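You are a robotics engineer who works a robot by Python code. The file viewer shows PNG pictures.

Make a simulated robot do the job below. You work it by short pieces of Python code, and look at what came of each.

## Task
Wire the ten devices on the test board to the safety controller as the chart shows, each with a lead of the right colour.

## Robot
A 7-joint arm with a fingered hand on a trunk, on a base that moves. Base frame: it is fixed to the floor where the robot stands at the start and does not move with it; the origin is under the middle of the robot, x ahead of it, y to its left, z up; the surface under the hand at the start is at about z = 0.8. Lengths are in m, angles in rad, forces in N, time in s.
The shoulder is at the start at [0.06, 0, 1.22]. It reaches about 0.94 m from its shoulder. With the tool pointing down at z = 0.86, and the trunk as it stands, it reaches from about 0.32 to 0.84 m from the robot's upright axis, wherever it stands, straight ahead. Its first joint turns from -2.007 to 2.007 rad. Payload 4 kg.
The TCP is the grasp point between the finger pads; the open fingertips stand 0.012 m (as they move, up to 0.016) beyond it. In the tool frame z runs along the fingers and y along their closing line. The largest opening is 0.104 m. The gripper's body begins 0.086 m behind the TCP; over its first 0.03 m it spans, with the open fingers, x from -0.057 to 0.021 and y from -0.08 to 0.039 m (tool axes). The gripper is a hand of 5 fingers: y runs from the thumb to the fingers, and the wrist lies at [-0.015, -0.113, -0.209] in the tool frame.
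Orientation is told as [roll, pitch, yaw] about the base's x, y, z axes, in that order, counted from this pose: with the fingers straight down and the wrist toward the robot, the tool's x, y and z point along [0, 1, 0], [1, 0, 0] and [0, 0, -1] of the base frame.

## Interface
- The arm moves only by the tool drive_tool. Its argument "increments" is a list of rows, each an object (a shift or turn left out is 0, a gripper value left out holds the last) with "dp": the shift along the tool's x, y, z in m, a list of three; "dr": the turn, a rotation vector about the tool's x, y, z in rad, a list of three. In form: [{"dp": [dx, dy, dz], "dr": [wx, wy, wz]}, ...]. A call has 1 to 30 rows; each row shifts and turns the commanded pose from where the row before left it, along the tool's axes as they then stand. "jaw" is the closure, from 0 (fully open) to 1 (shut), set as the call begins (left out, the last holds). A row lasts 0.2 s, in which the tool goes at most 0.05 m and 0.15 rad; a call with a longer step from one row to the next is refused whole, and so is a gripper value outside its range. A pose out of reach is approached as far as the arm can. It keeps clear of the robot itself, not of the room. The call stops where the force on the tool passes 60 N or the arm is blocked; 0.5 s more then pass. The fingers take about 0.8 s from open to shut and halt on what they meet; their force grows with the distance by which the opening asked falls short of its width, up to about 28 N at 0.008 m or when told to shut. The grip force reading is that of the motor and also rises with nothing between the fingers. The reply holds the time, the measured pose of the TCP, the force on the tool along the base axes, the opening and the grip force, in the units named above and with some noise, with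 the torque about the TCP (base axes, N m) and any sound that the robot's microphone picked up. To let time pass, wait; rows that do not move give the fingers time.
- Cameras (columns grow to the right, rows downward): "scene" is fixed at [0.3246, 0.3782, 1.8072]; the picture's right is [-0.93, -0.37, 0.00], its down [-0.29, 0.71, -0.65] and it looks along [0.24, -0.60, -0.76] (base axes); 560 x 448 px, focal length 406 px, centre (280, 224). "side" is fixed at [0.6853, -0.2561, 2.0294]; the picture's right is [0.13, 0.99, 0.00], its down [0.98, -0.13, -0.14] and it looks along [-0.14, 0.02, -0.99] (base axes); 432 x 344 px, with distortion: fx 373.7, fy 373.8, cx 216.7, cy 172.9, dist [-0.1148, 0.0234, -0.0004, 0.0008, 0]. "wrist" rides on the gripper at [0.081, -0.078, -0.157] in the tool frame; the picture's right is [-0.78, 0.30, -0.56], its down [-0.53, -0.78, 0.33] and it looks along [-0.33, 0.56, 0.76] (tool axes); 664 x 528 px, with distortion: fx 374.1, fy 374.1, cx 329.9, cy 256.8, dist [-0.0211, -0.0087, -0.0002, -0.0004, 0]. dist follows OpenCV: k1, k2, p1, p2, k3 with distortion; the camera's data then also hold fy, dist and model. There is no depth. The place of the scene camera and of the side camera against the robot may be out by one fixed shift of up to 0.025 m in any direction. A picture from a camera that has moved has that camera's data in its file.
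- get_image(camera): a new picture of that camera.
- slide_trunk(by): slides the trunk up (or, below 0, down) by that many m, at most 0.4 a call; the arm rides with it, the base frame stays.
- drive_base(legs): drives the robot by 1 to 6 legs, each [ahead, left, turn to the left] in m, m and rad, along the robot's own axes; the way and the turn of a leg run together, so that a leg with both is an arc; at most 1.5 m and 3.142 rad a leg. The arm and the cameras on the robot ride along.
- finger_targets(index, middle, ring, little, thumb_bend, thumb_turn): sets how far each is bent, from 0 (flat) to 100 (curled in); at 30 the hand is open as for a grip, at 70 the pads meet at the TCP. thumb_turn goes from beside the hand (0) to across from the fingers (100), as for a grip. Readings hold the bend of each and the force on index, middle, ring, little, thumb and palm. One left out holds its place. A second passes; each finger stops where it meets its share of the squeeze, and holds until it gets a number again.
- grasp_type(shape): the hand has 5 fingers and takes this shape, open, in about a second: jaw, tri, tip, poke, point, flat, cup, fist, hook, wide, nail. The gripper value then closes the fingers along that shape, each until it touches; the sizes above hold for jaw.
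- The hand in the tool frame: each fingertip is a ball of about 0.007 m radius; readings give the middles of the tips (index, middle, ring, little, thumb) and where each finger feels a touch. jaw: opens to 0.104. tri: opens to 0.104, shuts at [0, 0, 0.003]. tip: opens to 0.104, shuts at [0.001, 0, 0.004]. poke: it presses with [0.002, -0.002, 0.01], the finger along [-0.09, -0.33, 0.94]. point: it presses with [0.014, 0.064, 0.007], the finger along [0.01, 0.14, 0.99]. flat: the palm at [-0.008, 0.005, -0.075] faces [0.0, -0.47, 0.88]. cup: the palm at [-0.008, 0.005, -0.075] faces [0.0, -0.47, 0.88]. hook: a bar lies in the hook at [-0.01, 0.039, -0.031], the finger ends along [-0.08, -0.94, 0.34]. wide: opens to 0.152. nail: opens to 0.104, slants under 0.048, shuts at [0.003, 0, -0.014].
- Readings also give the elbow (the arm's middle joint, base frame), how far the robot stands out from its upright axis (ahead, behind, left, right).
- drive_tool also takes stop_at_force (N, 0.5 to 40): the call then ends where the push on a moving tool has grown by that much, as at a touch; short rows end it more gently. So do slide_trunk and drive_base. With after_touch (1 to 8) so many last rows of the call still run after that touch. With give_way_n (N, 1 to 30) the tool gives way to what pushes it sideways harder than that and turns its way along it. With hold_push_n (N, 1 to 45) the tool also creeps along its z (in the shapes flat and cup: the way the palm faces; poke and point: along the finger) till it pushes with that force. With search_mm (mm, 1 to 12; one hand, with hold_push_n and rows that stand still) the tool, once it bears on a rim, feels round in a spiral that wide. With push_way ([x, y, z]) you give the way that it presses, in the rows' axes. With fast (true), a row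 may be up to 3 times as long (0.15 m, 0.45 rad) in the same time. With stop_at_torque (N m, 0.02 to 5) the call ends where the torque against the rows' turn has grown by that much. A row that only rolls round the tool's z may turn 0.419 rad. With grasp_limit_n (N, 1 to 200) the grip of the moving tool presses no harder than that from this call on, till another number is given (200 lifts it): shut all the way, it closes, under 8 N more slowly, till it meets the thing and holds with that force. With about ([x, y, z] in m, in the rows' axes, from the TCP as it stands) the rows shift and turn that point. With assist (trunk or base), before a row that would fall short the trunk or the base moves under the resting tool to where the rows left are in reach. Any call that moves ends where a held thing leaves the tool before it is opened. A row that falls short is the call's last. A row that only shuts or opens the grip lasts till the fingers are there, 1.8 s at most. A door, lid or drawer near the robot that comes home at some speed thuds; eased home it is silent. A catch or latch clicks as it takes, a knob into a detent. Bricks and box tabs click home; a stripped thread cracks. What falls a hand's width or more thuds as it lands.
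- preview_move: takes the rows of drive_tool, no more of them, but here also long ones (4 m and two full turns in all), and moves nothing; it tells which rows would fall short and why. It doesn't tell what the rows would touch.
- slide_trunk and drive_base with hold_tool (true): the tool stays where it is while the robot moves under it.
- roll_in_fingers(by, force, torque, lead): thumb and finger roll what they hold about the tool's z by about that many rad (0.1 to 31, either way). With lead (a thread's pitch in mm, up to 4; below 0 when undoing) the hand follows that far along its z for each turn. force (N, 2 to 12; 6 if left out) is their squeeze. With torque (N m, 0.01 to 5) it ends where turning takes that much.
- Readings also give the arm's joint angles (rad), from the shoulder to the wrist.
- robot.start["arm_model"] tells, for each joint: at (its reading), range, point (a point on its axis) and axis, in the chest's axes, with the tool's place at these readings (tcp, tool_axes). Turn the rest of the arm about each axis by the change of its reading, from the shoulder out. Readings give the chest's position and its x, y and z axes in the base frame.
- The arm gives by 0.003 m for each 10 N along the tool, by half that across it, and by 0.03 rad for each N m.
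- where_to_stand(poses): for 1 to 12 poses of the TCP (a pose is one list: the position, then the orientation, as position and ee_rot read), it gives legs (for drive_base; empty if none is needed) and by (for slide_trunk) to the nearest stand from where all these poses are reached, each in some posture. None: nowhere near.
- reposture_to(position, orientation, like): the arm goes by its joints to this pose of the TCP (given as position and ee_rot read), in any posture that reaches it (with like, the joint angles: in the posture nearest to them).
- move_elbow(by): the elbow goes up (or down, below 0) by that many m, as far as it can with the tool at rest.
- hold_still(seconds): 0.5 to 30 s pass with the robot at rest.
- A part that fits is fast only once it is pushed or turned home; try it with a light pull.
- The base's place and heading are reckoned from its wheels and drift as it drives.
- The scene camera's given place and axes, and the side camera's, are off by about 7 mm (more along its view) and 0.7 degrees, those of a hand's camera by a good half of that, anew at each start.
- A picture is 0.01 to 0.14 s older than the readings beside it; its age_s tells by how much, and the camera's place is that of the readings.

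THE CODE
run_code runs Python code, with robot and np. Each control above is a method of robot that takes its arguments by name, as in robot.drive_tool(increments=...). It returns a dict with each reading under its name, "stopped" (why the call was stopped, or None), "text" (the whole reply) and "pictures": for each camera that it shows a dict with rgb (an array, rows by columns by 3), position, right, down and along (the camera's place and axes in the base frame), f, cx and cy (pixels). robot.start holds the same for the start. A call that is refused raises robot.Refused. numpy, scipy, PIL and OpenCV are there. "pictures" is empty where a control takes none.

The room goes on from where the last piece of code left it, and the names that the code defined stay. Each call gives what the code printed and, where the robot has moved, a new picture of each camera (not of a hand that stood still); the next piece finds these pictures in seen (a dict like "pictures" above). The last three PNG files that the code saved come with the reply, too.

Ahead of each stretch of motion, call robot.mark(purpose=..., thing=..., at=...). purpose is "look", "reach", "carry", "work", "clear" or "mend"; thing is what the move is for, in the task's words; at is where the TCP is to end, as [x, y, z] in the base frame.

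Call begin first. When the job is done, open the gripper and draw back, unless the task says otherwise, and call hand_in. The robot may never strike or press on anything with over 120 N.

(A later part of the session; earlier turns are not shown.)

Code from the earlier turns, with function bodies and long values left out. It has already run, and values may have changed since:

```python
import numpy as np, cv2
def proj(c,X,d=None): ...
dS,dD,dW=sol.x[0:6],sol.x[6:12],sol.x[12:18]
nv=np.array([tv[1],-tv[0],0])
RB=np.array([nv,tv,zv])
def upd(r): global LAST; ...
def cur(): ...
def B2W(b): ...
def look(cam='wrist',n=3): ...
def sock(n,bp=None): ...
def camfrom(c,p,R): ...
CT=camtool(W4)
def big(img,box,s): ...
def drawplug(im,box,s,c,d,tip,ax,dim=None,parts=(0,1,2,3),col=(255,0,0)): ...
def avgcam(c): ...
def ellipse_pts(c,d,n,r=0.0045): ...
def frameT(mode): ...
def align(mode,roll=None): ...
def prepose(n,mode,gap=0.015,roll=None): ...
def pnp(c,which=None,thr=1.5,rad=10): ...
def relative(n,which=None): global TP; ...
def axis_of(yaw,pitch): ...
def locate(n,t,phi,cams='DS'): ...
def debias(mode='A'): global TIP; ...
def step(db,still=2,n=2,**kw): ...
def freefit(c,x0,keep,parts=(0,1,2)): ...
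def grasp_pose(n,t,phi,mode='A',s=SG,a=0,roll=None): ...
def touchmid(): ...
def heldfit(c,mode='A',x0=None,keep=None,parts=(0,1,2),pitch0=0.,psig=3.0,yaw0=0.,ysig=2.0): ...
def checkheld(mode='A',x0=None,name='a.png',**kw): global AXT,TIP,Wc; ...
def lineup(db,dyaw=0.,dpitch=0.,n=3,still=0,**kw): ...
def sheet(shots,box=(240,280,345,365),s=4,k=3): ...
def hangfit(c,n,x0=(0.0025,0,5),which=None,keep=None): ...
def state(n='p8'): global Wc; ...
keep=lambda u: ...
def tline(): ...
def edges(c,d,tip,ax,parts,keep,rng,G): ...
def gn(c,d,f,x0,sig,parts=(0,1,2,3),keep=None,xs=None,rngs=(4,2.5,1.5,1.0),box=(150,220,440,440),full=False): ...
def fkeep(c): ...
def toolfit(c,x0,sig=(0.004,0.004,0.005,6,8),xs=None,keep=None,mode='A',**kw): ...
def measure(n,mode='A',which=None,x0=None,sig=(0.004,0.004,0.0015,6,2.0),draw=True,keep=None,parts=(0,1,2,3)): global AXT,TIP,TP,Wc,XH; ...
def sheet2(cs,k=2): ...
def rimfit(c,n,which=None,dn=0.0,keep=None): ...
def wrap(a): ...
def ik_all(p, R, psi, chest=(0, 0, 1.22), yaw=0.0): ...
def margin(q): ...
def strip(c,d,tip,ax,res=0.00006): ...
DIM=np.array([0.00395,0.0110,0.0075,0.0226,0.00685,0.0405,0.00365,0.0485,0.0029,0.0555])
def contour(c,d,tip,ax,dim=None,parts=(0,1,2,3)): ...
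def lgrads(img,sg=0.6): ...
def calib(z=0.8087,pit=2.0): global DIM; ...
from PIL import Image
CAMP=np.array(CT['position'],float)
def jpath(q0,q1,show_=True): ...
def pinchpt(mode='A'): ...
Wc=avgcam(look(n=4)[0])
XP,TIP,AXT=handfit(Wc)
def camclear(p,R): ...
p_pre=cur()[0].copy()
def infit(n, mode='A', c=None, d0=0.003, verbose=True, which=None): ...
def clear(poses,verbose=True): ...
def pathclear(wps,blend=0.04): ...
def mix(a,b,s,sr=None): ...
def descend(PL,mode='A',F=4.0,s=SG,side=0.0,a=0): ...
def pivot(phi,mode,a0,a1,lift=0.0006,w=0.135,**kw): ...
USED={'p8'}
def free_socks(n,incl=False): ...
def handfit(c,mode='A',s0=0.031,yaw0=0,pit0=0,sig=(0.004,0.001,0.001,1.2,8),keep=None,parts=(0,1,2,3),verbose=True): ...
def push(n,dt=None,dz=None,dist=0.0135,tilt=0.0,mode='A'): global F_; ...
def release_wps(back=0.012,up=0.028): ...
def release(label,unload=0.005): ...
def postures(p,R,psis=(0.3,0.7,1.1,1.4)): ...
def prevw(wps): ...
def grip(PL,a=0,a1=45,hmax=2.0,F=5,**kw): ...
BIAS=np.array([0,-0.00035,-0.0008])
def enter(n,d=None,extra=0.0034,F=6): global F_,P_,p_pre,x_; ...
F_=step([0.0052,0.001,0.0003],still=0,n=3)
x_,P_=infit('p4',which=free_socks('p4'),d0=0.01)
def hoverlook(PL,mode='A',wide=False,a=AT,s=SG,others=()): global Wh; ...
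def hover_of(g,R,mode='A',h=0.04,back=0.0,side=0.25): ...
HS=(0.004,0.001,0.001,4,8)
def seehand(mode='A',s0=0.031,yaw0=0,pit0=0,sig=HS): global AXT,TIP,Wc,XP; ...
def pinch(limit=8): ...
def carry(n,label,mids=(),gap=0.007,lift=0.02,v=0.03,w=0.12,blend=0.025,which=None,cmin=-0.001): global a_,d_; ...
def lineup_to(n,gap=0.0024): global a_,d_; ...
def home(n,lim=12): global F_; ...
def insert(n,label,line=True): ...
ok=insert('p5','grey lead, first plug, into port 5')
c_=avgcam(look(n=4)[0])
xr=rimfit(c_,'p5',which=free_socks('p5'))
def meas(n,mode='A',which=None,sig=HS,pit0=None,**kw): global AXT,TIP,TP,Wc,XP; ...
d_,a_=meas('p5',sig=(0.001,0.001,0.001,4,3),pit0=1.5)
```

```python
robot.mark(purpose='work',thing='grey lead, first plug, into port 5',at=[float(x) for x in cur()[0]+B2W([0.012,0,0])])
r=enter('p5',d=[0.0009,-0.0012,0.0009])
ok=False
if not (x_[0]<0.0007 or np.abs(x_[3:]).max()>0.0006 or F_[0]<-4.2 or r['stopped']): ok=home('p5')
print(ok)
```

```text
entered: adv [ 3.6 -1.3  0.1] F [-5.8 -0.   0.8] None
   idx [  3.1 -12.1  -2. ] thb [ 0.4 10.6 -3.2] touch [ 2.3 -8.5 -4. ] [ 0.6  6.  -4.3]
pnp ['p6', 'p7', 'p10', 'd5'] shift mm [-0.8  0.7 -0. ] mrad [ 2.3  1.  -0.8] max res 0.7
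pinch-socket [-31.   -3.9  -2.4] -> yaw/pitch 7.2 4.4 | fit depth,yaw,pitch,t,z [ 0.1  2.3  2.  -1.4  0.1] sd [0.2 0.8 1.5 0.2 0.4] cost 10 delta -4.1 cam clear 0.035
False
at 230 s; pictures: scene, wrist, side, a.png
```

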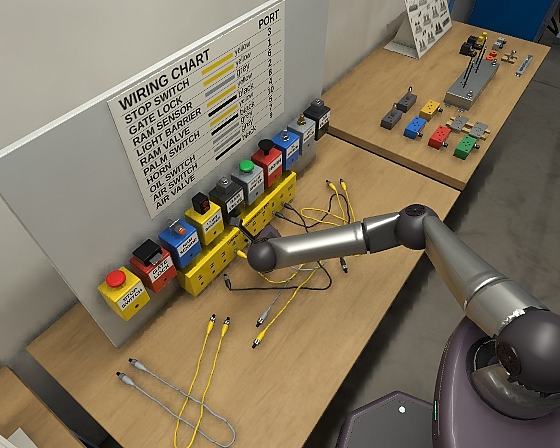

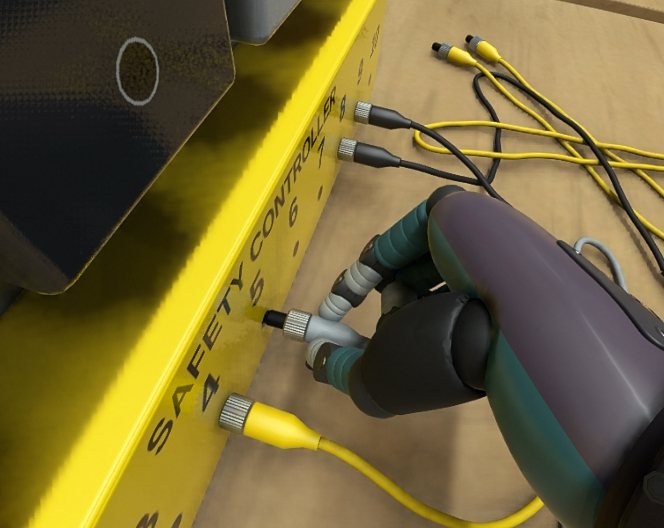

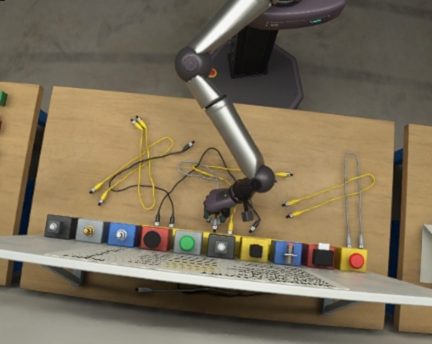

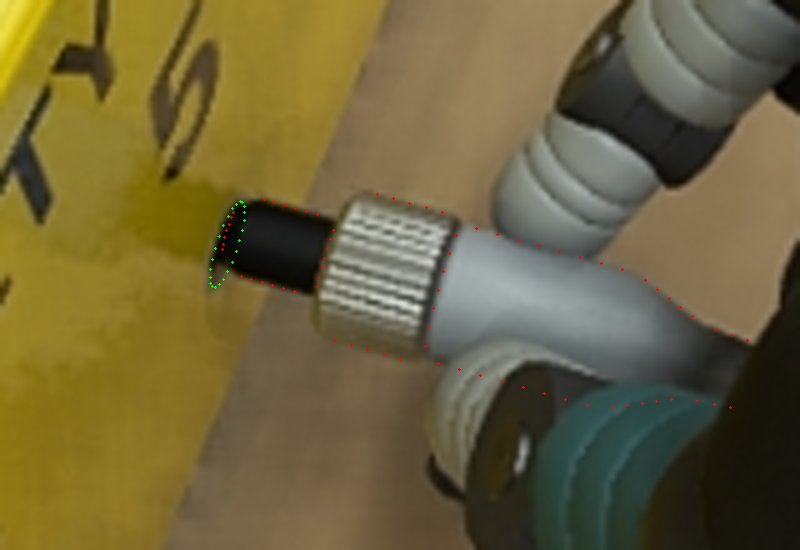

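```python
c_=avgcam(look(n=4)[0]); xr=rimfit(c_,'p5',which=free_socks('p5'))
robot.mark(purpose='mend',thing='grey lead, first plug, at port 5',at=[float(x) for x in cur()[0]-0.003*nv])
r=lineup([-0.0062,0.0010,0.0],dyaw=-2.0,n=2); tline()
def track(ref,img,box,m=8):
    a=cv2.cvtColor(ref,cv2.COLOR_RGB2GRAY).astype(np.float32); b=cv2.cvtColor(img,cv2.COLOR_RGB2GRAY).astype(np.float32)
    T=a[box[1]:box[3],box[0]:box[2]]; S=b[box[1]-m:box[3]+m,box[0]-m:box[2]+m]; C_=cv2.matchTemplate(S,T,cv2.TM_CCOEFF_NORMED)
    j,i=np.unravel_index(np.argmax(C_[1:-1,1:-1]),(2*m-1,2*m-1)); j+=1;i+=1
    fx=0.5*(C_[j,i-1]-C_[j,i+1])/(C_[j,i-1]-2*C_[j,i]+C_[j,i+1]); fy=0.5*(C_[j-1,i]-C_[j+1,i])/(C_[j-1,i]-2*C_[j,i]+C_[j+1,i])
    return np.array([i-m+fx,j-m+fy])
ims=[]
for i in range(6):
    r=upd(robot.hold_still(seconds=0.5)); c=robot.get_image(camera='wrist')['pictures']['wrist']; ims.append(c['rgb'])
    print(r['t'],'thumb',track(ims[0],c['rgb'],(304,340,330,378)).round(1),'index',track(ims[0],c['rgb'],(318,285,350,314)).round(1),'nut',track(ims[0],c['rgb'],(272,305,304,340)).round(1),r['finger forces'][0],r['grip_force'],r['bend'],r['fingertips'][4])
```

```text
pnp ['p6', 'p7', 'p10', 'd5'] shift mm [-0.8  0.7 -0. ] mrad [ 2.3  0.9 -0.8] max res 0.7
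tip on face at [ 0.  -0.3  2.6  3.3  4.5] [0.  0.2 0.3 0.4 0.8] 39.9 {0: (0.31, 12), 1: (0.15, 10), 2: (0.37, 5), 3: (0.1, 4), 4: (0.29, 7), 5: (0.32, 7), 7: (0.22, 7)}
   idx [  3.1 -12.1  -2. ] thb [ 2.  12.8 -2.4] touch [ 2.2 -7.4 -4.2] [ 2.2  5.6 -3.2]
230.9 thumb [-0.  0.] index [ 0. -0.] nut [-0. -0.] 6.4 8.2 [66.0, 100.0, 100.0, 100.0, 67.0, 100.0] [0.0004, -0.0128, 0.0031]
231.4 thumb [-0. -0.] index [-0. -0.] nut [-0.  0.] 6.3 8.1 [66.0, 100.0, 100.0, 100.0, 67.0, 100.0] [0.0004, -0.0128, 0.0031]
231.9 thumb [-0. -0.] index [-0. -0.] nut [-0.  0.] 6.3 8.2 [66.0, 100.0, 100.0, 100.0, 67.0, 100.0] [0.0004, -0.0128, 0.0031]
232.4 thumb [0.9 0.1] index [ 0.1 -0.1] nut [0.8 0.9] 6.8 7.9 [66.0, 100.0, 100.0, 100.0, 67.0, 100.0] [0.0004, -0.0128, 0.0031]
233.1 thumb [1.8 0.8] index [ 0.1 -0.1] nut [1.2 1.8] 7.0 7.8 [66.0, 100.0, 100.0, 100.0, 67.0, 100.0] [0.0004, -0.0114, 0.0032]
233.6 thumb [1.8 0.8] index [ 0.1 -0.1] nut [1.2 1.8] 6.9 8.3 [66.0, 100.0, 100.0, 100.0, 67.0, 100.0] [0.0004, -0.0114, 0.0032]
at 234 s; pictures: scene, wrist, side
```

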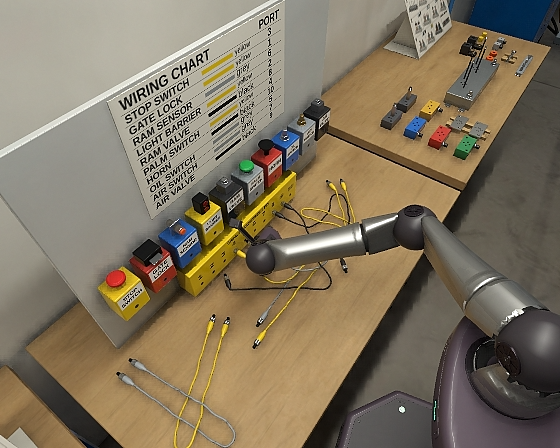

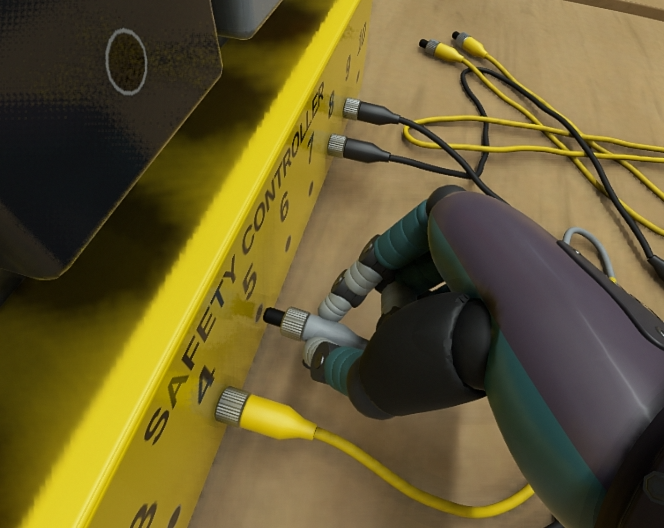

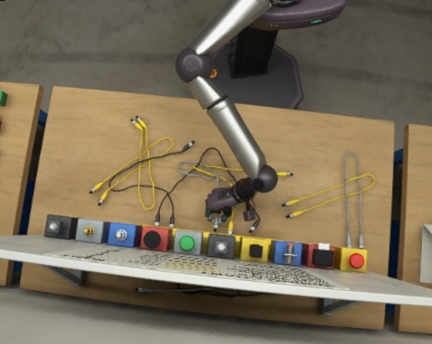

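```python
XP[0]=0.0325; d_,a_=meas('p5',which=free_socks('p5'),sig=(0.002,0.001,0.001,4,4),pit0=2)
Image.fromarray(Wc['drawn']).save('b.png')
```

```text
pnp ['p6', 'p7', 'p10', 'd5'] shift mm [-0.9  0.3 -0.6] mrad [ 1.2 -0.  -0.5] max res 0.2
hand: s,L,U,yaw,pitch [31.5 -0.1 -5.1 -0.4  1.1] spread [0.  0.  0.1 0.  0.1] 8 prior LU [-1.  -5.8] yaw 3.5 delta -4.6 cost 25
socket - tip [2.9 1.1 1.1] yaw/pitch [-2.1  0.7] cam clear 0.037
at 234 s; pictures: a.png, b.png
```

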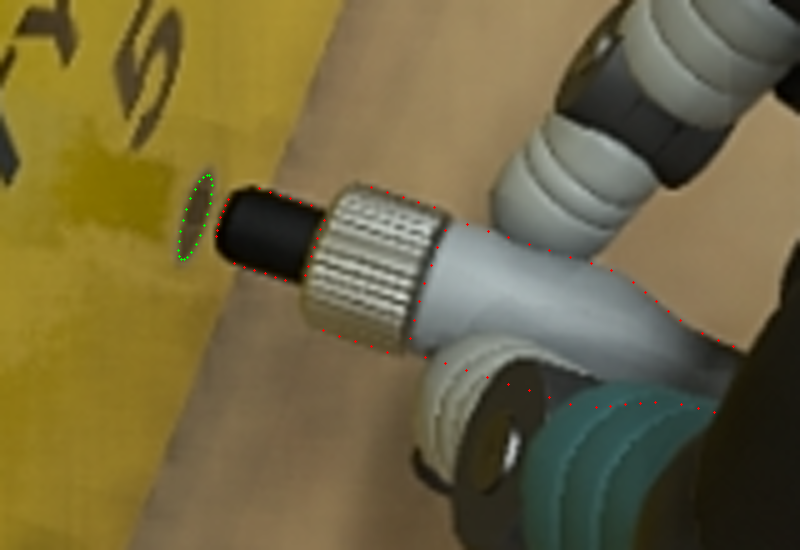

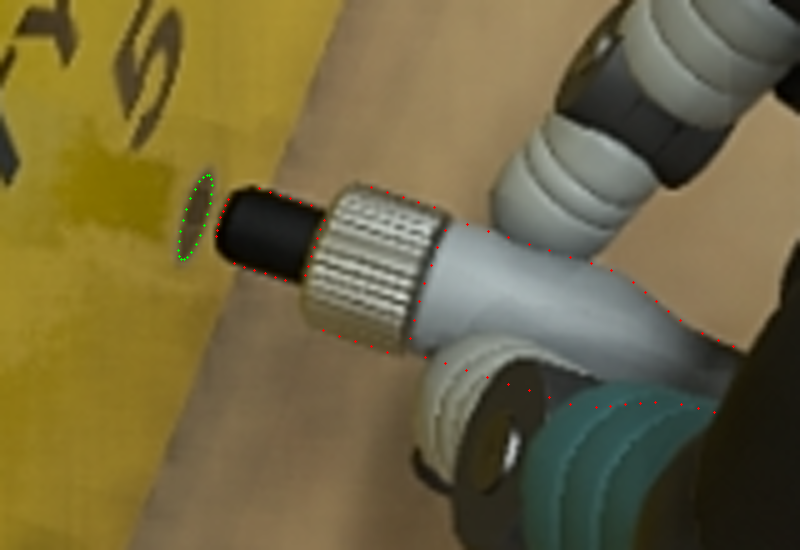

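```python
def tipshift(n):
    # quick look: how far, sideways, the tip has to go, taking its height as last measured
    global Wq
    Wq=avgcam(look(n=2)[0]); p,R,o=pnp(Wq,free_socks(n)); Mm=np.array(frameT('A')); pp=pinchpt()[0]
    el=ellipse_pts(camfrom(Wq,p,R),dW,n)[1]; k0=fkeep(Wq); kp=lambda u:k0(u)&(np.linalg.norm(u[:,None,:]-el[None],axis=2).min(1)>2.5)
    x,tip,ax=handfit(Wq,s0=XP[0],pit0=XP[4],sig=(0.001,0.001,0.001,6,1.0),keep=kp)
    d=RB@(sock(n)-(p+R@tip)); v=RB@(p+R@tip-(p+R@CAMP)); v=v/v[2]
    return d,v
def final(n,gap=0.0013,extra=0.0032):
    global p_pre,x_,P_,F_
    d=d_+BIAS; R=cur()[1]
    r=upd(robot.drive_tool(increments=[dict(dp=list(R.T@B2W([(d[0]-gap)*0.5,d[1],d[2]]))),dict(dp=list(R.T@B2W([(d[0]-gap)*0.5,0,0])))]))
    e,v=tipshift(n); e=e+BIAS; e2=e-v*e[2]*0.7     # trust the earlier height: slide the estimate along the line of sight
    print('left to go',(e*1e3).round(1),'->',(e2*1e3).round(1))
    if np.abs(e2[1:]).max()>0.004: return None
    return enter(n,d=[max(e2[0],0.0005),e2[1],e2[2]],extra=extra)
def inmouth(r): return r is not None and not (x_[0]<0.0007 or np.abs(x_[3:]).max()>0.0006 or F_[0]<-4.2 or r['stopped'])
robot.mark(purpose='work',thing='grey lead, first plug, into port 5',at=[float(x) for x in cur()[0]+B2W([0.014,0,0])])
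r=final('p5'); ok=inmouth(r) and home('p5'); print(ok)
```

```text
pnp ['p6', 'p7', 'p10', 'd5'] shift mm [-0.1  0.6  0.2] mrad [ 1.8 -0.8  0.1] max res 0.5
hand: s,L,U,yaw,pitch [31.6 -0.1 -5.  -0.4  1.1] spread [0.  0.  0.1 0.  0. ] 8 prior LU [-1.7 -5.3] yaw 3.9 delta -4.5 cost 28
left to go [1.9 0.3 0. ] -> [1.9 0.3 0. ]
entered: adv [ 3.2 -0.3  1.9] F [-3.6  0.3 -0.1] None
   idx [  3.1 -12.1  -2. ] thb [ 1.7 12.4 -2.7] touch [ 2.6 -8.5 -4.5] [ 1.3  6.1 -4.3]
pnp ['p6', 'p7', 'p10', 'd5'] shift mm [-0.  -0.2 -0.5] mrad [ 1.2  0.3 -0.1] max res 1.6
pinch-socket [-30.7  -0.8  -2.5] -> yaw/pitch 1.4 4.6 | fit depth,yaw,pitch,t,z [ 0.2 -2.3  0.1 -0.5  0.1] sd [0.3 1.  1.9 0.2 0.4] cost 5 delta -5.3 cam clear 0.033
False
at 236 s; pictures: scene, wrist, side, a.png
```

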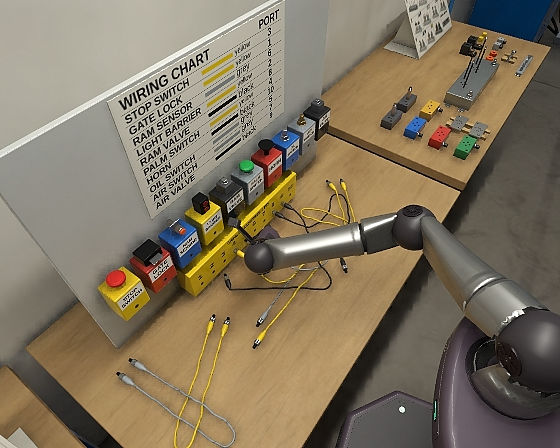

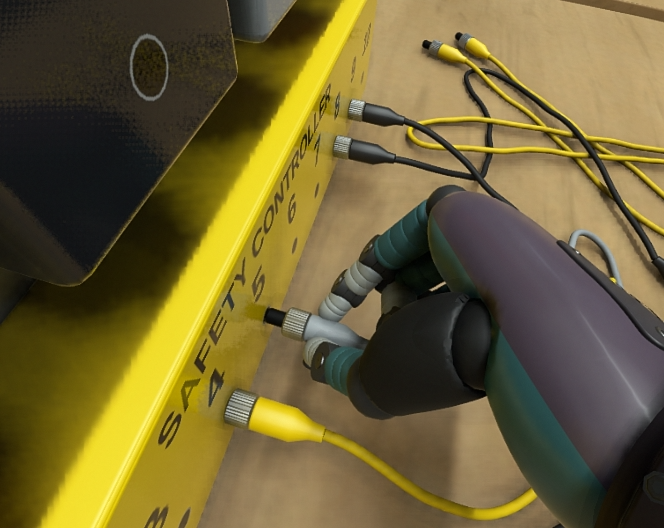

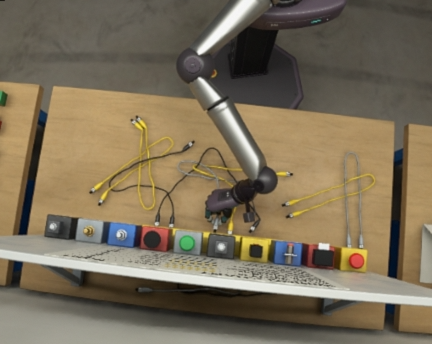

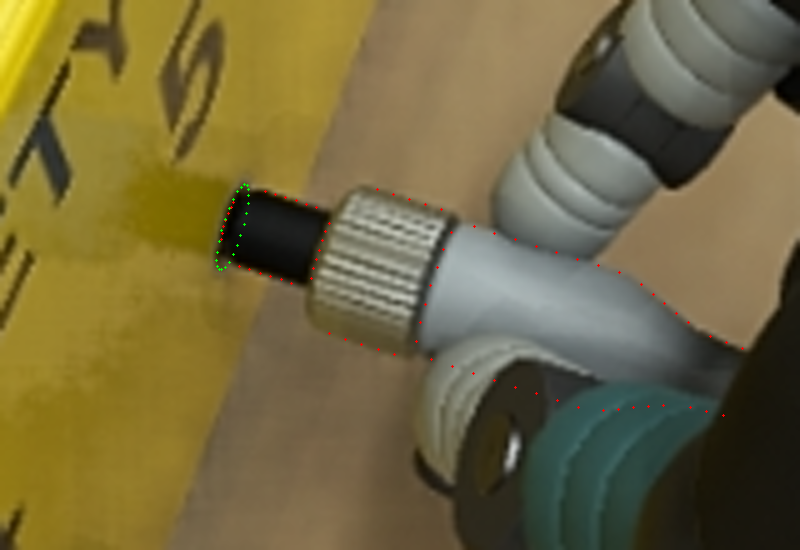

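```python
c_=avgcam(look(n=8)[0])
for dn in (0,0.0003,0.0006):
    xr=rimfit(c_,'p5',which=free_socks('p5'),dn=dn)
Image.fromarray(c_['drawn']).save('b.png')
p_,R_,o_=pnp(c_,free_socks('p5')); cc_=camfrom(c_,p_,R_); print('camera vs socket',RB@(cc_['position']-sock('p5')))
f_=lambda x:(sock('p4')+B2W([0.011+x[0],x[1],x[2]]),axis_of(x[3],x[4]),DIM)
for sg in ([0.00003,0.01,0.01,8,8],[0.01,0.01,0.00003,8,0.01],[0.01,0.01,0.01,8,8]):
    x,sd,cost,st=gn(cc_,dW,f_,np.zeros(5),sg,parts=(1,2,3),full=True,box=(150,320,440,500)); print('p4',(x*[1e3,1e3,1e3,1,1]).round(1),(sd*[1e3,1e3,1e3,1,1]).round(1),st)
box=(210,370,350,470); im=big(c_['rgb'],box,6); drawplug(im,box,6,cc_,dW,*f_(np.zeros(5))[:2]); Image.fromarray(im).save('a.png')
```

```text
pnp ['p6', 'p7', 'p10', 'd5'] shift mm [-0.  -0.2 -0.5] mrad [ 1.2  0.3 -0.1] max res 1.5
tip on face at [ 0.  -0.   1.4 -2.5  0.1] [0.  0.1 0.3 0.3 0.6] 30.8 {0: (0.21, 12), 1: (0.15, 10), 2: (0.51, 7), 3: (0.06, 4), 4: (0.19, 7), 5: (0.28, 7), 7: (0.11, 7)}
pnp ['p6', 'p7', 'p10', 'd5'] shift mm [-0.  -0.2 -0.5] mrad [ 1.2  0.3 -0.1] max res 1.5
tip on face at [ 0.  -0.4  0.3 -2.   0.7] [0.  0.1 0.3 0.3 0.6] 28.2 {0: (0.18, 12), 1: (0.23, 10), 2: (0.44, 6), 3: (0.06, 5), 4: (0.19, 7), 5: (0.32, 7), 7: (0.12, 7)}
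pnp ['p6', 'p7', 'p10', 'd5'] shift mm [-0.  -0.2 -0.5] mrad [ 1.2  0.3 -0.1] max res 1.5
tip on face at [-0.  -0.8 -0.7 -1.6  1.3] [0.  0.1 0.3 0.3 0.6] 28.2 {0: (0.13, 12), 1: (0.34, 10), 2: (0.47, 6), 3: (0.1, 5), 4: (0.22, 7), 5: (0.36, 7), 7: (0.09, 7)}
pnp ['p6', 'p7', 'p10', 'd5'] shift mm [-0.  -0.2 -0.5] mrad [ 1.2  0.3 -0.1] max res 1.5
camera vs socket [-0.04707344  0.07610112  0.18107929]
p4 [ 0.  -1.2 -7.1 -1.4 -6.6] [0.  0.2 1.1 0.3 1.1] {1: (0.82, 8), 2: (0.24, 16), 3: (0.22, 10), 5: (0.28, 7), 6: (0.3, 6)}
p4 [ 0.2 -0.3 -0.  -0.5  0. ] [0.1 0.1 0.  0.2 0. ] {1: (0.4, 10), 2: (0.34, 16), 3: (0.26, 10), 5: (0.71, 7), 6: (0.37, 6)}
p4 [ 0.4 -0.5 -1.7 -0.4  0.8] [0.1 0.3 2.  0.4 2.5] {1: (0.58, 10), 2: (0.28, 16), 3: (0.25, 10), 5: (0.05, 7), 6: (0.24, 6)}
at 236 s; pictures: b.png, a.png
```

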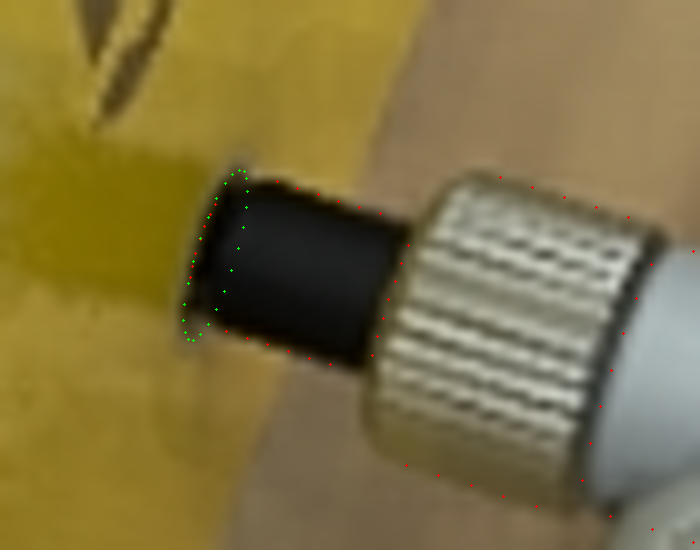

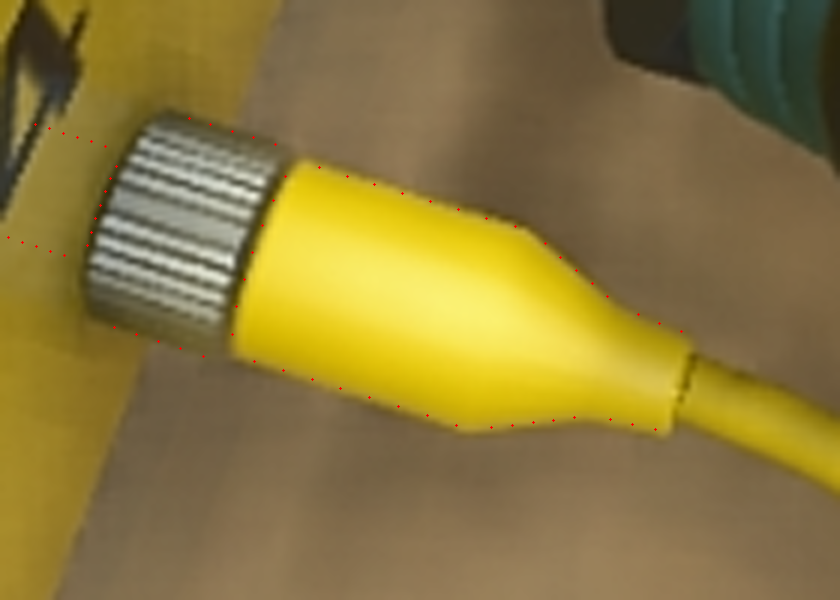

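```python
e0,v0=tipshift('p5'); print('free fit at rim',(e0*1e3).round(1))
BIAS0=BIAS.copy(); BIAS=np.array([0,0.0001-e0[1],-0.0012-e0[2]]); print('bias now',BIAS*1e3)
R=cur()[1]
robot.mark(purpose='mend',thing='grey lead, first plug, at port 5',at=[float(x) for x in cur()[0]-0.003*nv])
r=upd(robot.drive_tool(increments=[dict(dp=list(R.T@B2W(v))) for v in ([-0.0025,0,0],[-0.0015,0.0001,-0.0012])]))
e,v=tipshift('p5'); e=e+BIAS; e2=e-v*e[2]*0.5; print('left to go',(e*1e3).round(1),'->',(e2*1e3).round(1))
robot.mark(purpose='work',thing='grey lead, first plug, into port 5',at=[float(x) for x in cur()[0]+B2W([0.013,0,0])])
r=enter('p5',d=[max(e2[0],0.001),e2[1],e2[2]],extra=0.003); ok=inmouth(r) and home('p5'); print(ok)
```

```text
pnp ['p6', 'p7', 'p10', 'd5'] shift mm [-0.  -0.2 -0.5] mrad [ 1.3  0.2 -0.1] max res 1.2
hand: s,L,U,yaw,pitch [31.3 -0.5 -5.7 -0.1  0.9] spread [0.  0.  0.1 0.  0. ] 8 prior LU [-1.2 -6.4] yaw 4.7 delta -5.3 cost 31
free fit at rim [-0.6  1.1  1.5]
bias now [ 0.         -1.00360703 -2.69854629]
pnp ['p6', 'p7', 'p10', 'd5'] shift mm [-1.3  0.4  0.3] mrad [ 0.5  0.5 -1.4] max res 1.1
hand: s,L,U,yaw,pitch [31.4 -0.1 -5.1 -1.6  1. ] spread [0.  0.1 0.1 0.1 0.1] 8 prior LU [-0.8 -5.8] yaw 1.9 delta -5.0 cost 32
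left to go [ 0.4 -0.4 -0.3] -> [ 0.4 -0.3 -0.1]
entered: adv [ 1.  -1.5  0.2] F [-4.2 -2.   0.2] None
   idx [  3.1 -12.1  -2. ] thb [ 1.  11.8 -2.6] touch [ 2.9 -8.2 -4.9] [ 1.1  6.5 -3.3]
pnp ['p6', 'p7', 'p10', 'd5'] shift mm [-0.6  0.3  0.2] mrad [ 1.2  0.9 -1.9] max res 0.3
pinch-socket [-31.   -1.3  -3.4] -> yaw/pitch 2.4 6.3 | fit depth,yaw,pitch,t,z [ 0.  -1.2  2.  -0.7  0. ] sd [0.3 0.8 1.6 0.2 0.4] cost 9 delta -4.9 cam clear 0.033
False
at 238 s; pictures: scene, wrist, side, a.png
```

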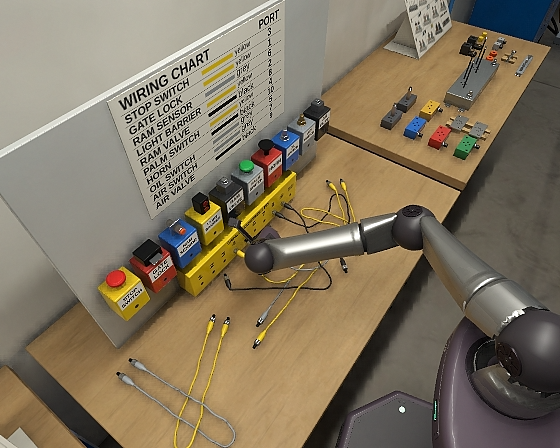

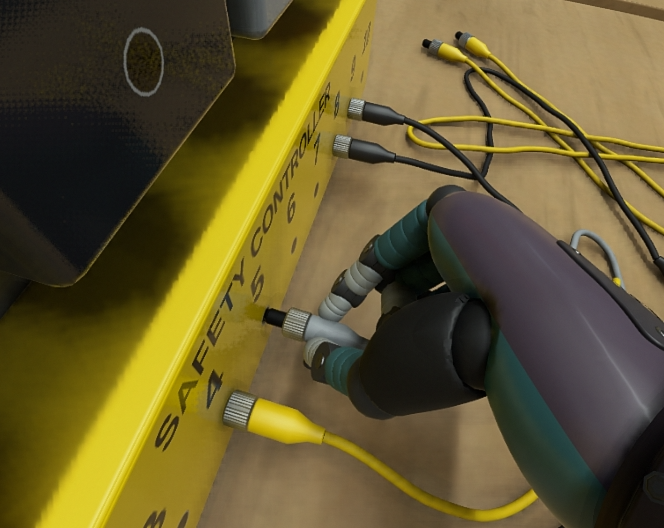

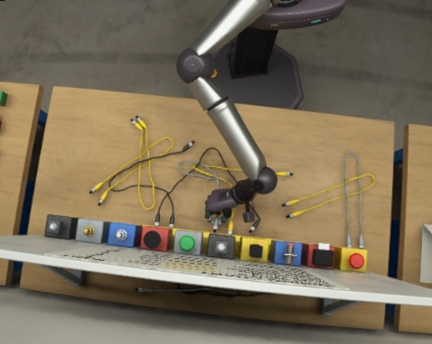

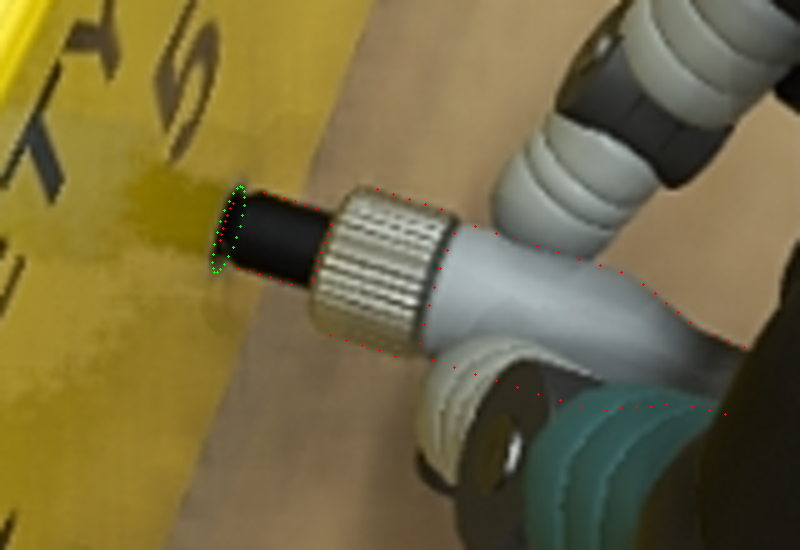

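```python
BIAS=np.zeros(3)
e0,v0=tipshift('p5'); print('free fit at rim',(e0*1e3).round(1))
R=cur()[1]
robot.mark(purpose='mend',thing='grey lead, first plug, at port 5',at=[float(x) for x in cur()[0]-0.004*nv])
r=upd(robot.drive_tool(increments=[dict(dp=list(R.T@B2W(v))) for v in ([-0.0045,0,0],[-0.002,0.001,0.002])])); tline()
d_,a_=meas('p5',which=free_socks('p5'),sig=(0.002,0.0015,0.002,5,5),pit0=1)
```

```text
pnp ['p6', 'p7', 'p10', 'd5'] shift mm [-0.6  0.3  0.2] mrad [ 1.2  0.9 -1.8] max res 0.3
hand: s,L,U,yaw,pitch [31.3 -0.4 -5.6  0.3  1. ] spread [0.  0.  0.1 0.  0.1] 8 prior LU [-0.9 -6. ] yaw 6.8 delta -4.9 cost 28
free fit at rim [-0.2  1.7  2.7]
   idx [  3.1 -12.1  -2. ] thb [ 2.7 11.4 -2.4] touch [ 3.2 -8.1 -4.2] [ 2.5  6.1 -3.1]
pnp ['p6', 'p7', 'p10', 'd5'] shift mm [-0.5  0.1 -1. ] mrad [ 0.8 -0.4 -0.5] max res 0.1
hand: s,L,U,yaw,pitch [31.3  0.1 -4.6 -1.6  1. ] spread [0.  0.1 0.1 0.1 0.1] 8 prior LU [-1.  -5.2] yaw 1.6 delta -3.9 cost 33
socket - tip [ 3.4  0.1 -0.8] yaw/pitch [-3.3  0.6] cam clear 0.038
at 239 s; pictures: scene, wrist, side, a.png
```

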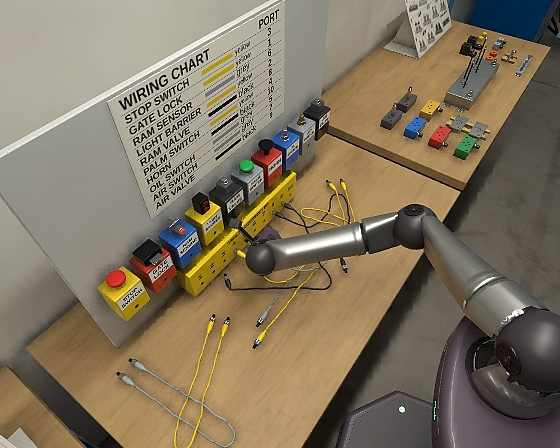

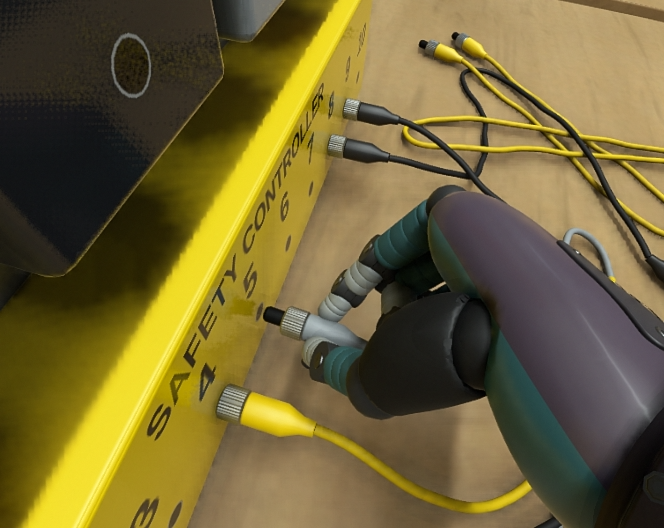

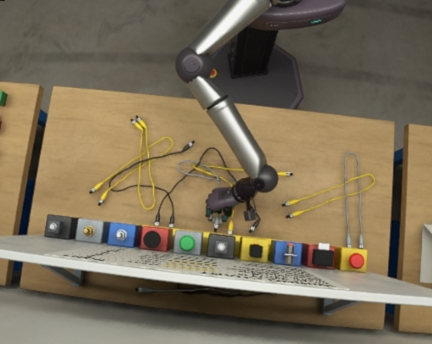

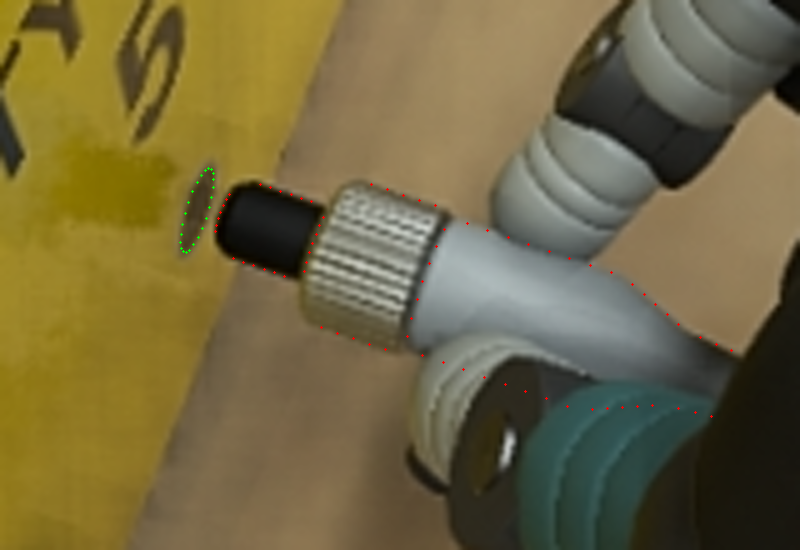

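```python
d_=np.array([d_[0],0.0003,0.0])
robot.mark(purpose='work',thing='grey lead, first plug, into port 5',at=[float(x) for x in cur()[0]+B2W([0.014,0,0])])
r=final('p5',gap=0.0015); ok=inmouth(r) and home('p5'); print(ok)
```

```text
pnp ['p6', 'p7', 'p10', 'd5'] shift mm [-0.5  0.4  0.1] mrad [-0.3  0.3 -0.2] max res 0.6
hand: s,L,U,yaw,pitch [31.4 -0.1 -5.1 -1.4  1. ] spread [0. 0. 0. 0. 0.] 8 prior LU [-1.2 -5.1] yaw 1.6 delta -3.8 cost 34
left to go [ 0.9  0.9 -0.8] -> [ 0.8  1.1 -0.2]
entered: adv [ 2.2  0.9 -0.2] F [-3.6 -0.7 -0.4] None
   idx [  3.1 -12.1  -2. ] thb [ 1.1 12.2 -2.8] touch [ 3.  -6.6 -3.3] [ 0.7  6.  -4.1]
pnp ['p6', 'p7', 'p10', 'd5'] shift mm [-0.1  1.  -0. ] mrad [ 1.1  0.6 -0.1] max res 0.4
pinch-socket [-30.8   2.5  -0.6] -> yaw/pitch -4.6 1.1 | fit depth,yaw,pitch,t,z [-0.1 -1.2 -0.1  2.6 -0.2] sd [0.3 0.8 1.6 0.2 0.5] cost 11 delta -3.3 cam clear 0.032
False
at 241 s; pictures: scene, wrist, side, a.png
```

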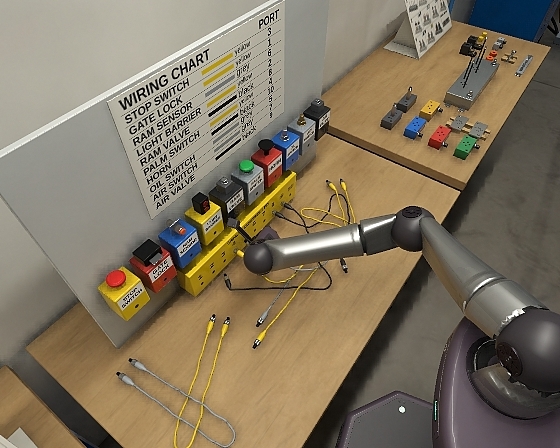

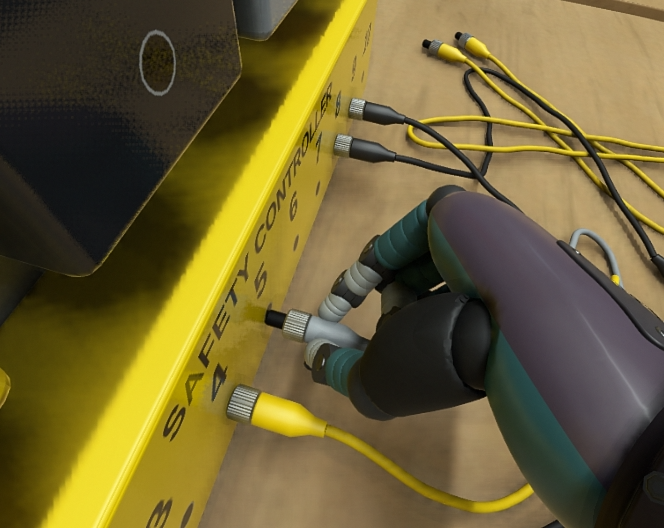

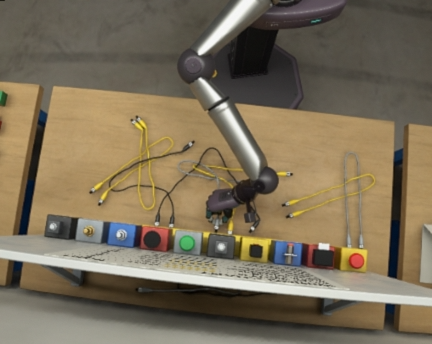

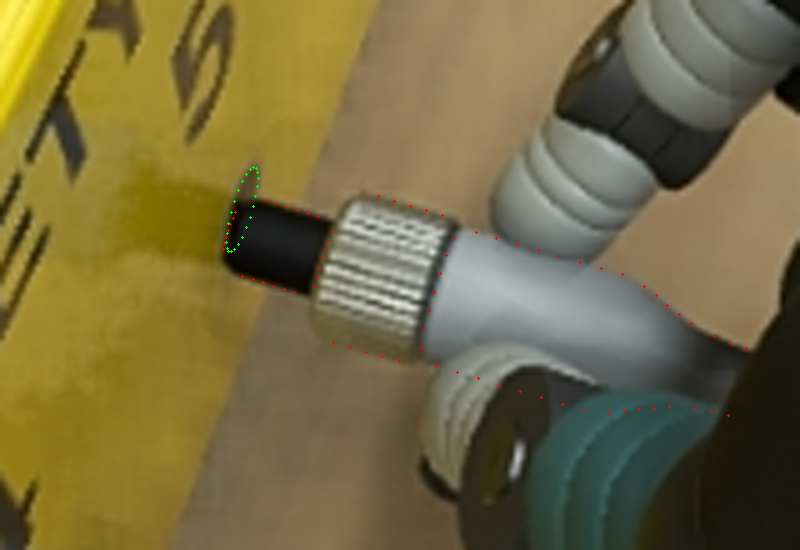

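```python
def slide(dt,dz,F=1.5,n=3):
    R=cur()[1]; rows=[dict(dp=list(R.T@B2W([0,dt/n,dz/n])))]*n
    r=upd(robot.drive_tool(increments=rows,hold_push_n=F,push_way=[float(x) for x in R.T@nv]))
    print('slide',dt*1e3,dz*1e3,'TCP',(RB@cur()[0]*1e3).round(1),'F',(RB@np.array(r['ft_force'])).round(1),r['stopped'],'t',r['t']); return r
def tipat(n,save='a.png'):
    # tip on the face or in the mouth: offsets taken with z=0 (only the part across the line of sight is well seen)
    c=avgcam(look(n=3)[0]); p,R,o=pnp(c,free_socks(n)); cc=camfrom(c,p,R)
    f=lambda x:(sock(n)+B2W([x[0],x[3],x[4]]),axis_of(x[1],x[2]),DIM)
    el=ellipse_pts(cc,dW,n)[1]; k0=fkeep(c); u0=proj(cc,sock(n),dW); e=proj(cc,sock(n)-0.01*nv,dW)-u0; e/=np.linalg.norm(e)
    kp=lambda u:k0(u)&((u-u0)@e>3.5); out=[]
    for dd in (0,0.002):
        for t0 in (-0.003,-0.0015,0,0.0015,0.003):
            for ya in (-3,3):
                x,sd,cost,st=gn(cc,dW,f,np.zeros(5),[0.01,8,8,0.01,0.00003],keep=kp,xs=[dd,ya,0,t0,0],full=True,rngs=(2.5,1.5,1.0)); out.append((cost+2*(45-sum(v[1] for v in st.values())),x))
    cost,x=min(out,key=lambda o:o[0]); print('   depth %.1f yaw %.1f pitch %.1f t %.1f cost %.0f'%(x[0]*1e3,x[1],x[2],x[3]*1e3,cost))
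    box=(240,285,340,360); im=big(c['rgb'],box,8); drawplug(im,box,8,cc,dW,*f(x)[:2])
    for u in el: cv2.circle(im,(int((u[0]-box[0])*8),int((u[1]-box[1])*8)),1,(0,255,0),-1)
    Image.fromarray(im).save(save); return x
x=tipat('p5','b.png')
robot.mark(purpose='mend',thing='grey lead, first plug, into port 5',at=[float(x) for x in cur()[0]+B2W([0.011,-0.003,0])])
r=slide(0,0,n=2); r=slide(-0.0033,0); x=tipat('p5')
```

```text
pnp ['p6', 'p7', 'p10', 'd5'] shift mm [-0.1  1.  -0. ] mrad [ 1.1  0.6 -0.1] max res 0.4
   depth -0.1 yaw -1.2 pitch -0.2 t 2.7 cost 7
slide 0.0 0.0 TCP [707.7 -92.6 850.5] F [-3.6 -0.6  0.4] None t 241.7
slide -3.3 0.0 TCP [706.5 -97.  851.2] F [ 0.1  0.8 -0.2] None t 242.6
pnp ['p6', 'p7', 'p10', 'd5'] shift mm [ 0.5  1.1 -0.2] mrad [ 1.  -0.1 -1.6] max res 0.5
   depth 0.8 yaw -0.7 pitch 1.7 t -0.1 cost 11
at 243 s; pictures: scene, wrist, side, b.png, a.png
```

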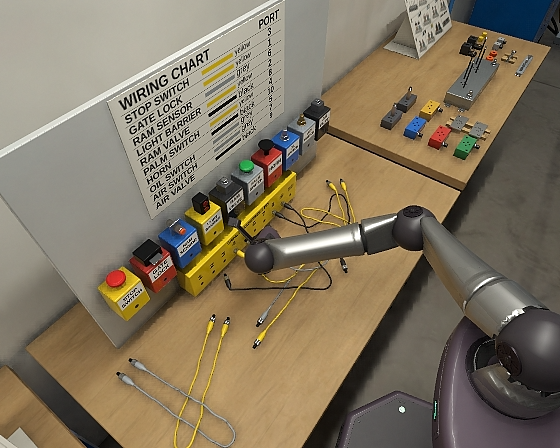

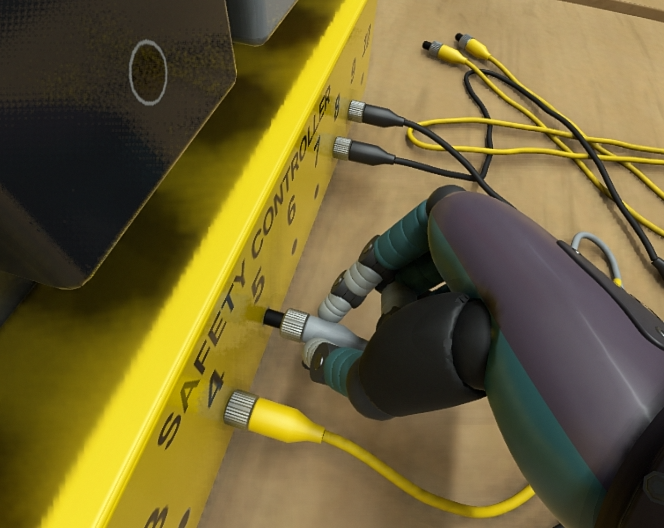

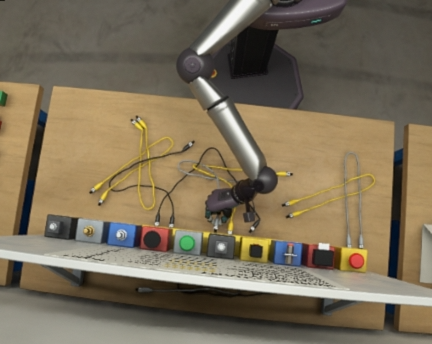

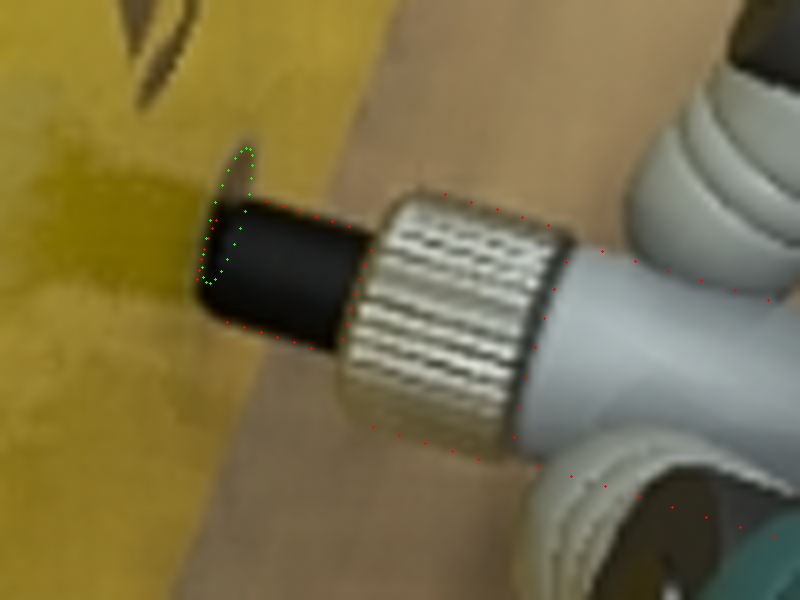

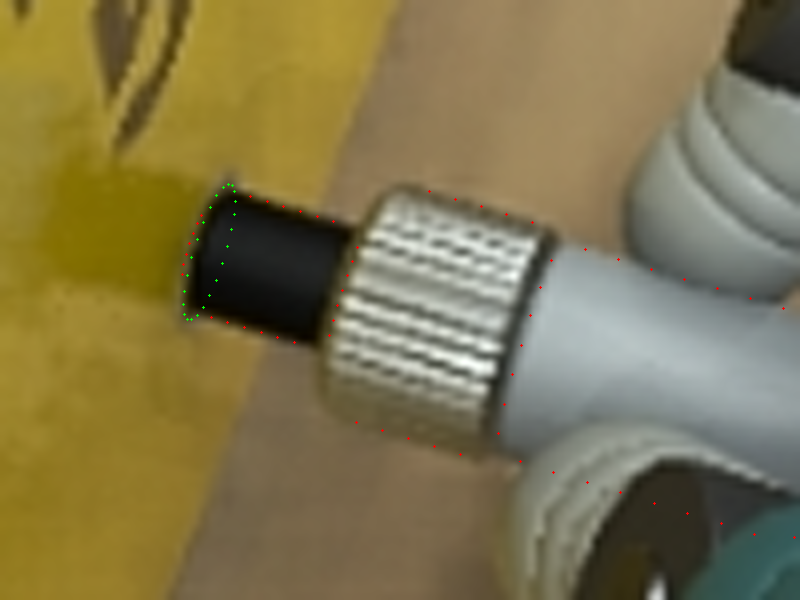

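```python
robot.mark(purpose='work',thing='grey lead, first plug, into port 5',at=[float(x) for x in cur()[0]+B2W([0.010,0,0])])
x_=np.array([x[0]-0.001,x[1],x[2],0,0]); P_=np.array([-0.03,-0.028*np.radians(x[1]),-0.028*np.radians(x[2])])
ok=home('p5'); print(ok)
```

```text
half way: dt -0.1 dz 1.1 adv [5.8 1.7 0.7] F [-4.1 -0.6  1.4]
   idx [  3.1 -12.1  -2. ] thb [ 1.5 12.  -2.7] touch [ 2.7 -7.2 -4.4] [ 1.5  7.2 -3.9]
adv [15.7  1.4  4.2] F [-5.4  0.2  6.7] grip 12.2 None HEARD None
   idx [ 2.3 -8.3 -1.9] thb [2.5 6.6 0.2] touch [ 2.6 -6.  -8.2] [ 2.2  3.8 -6.9]
False
at 245 s; pictures: scene, wrist, side, a.png
```

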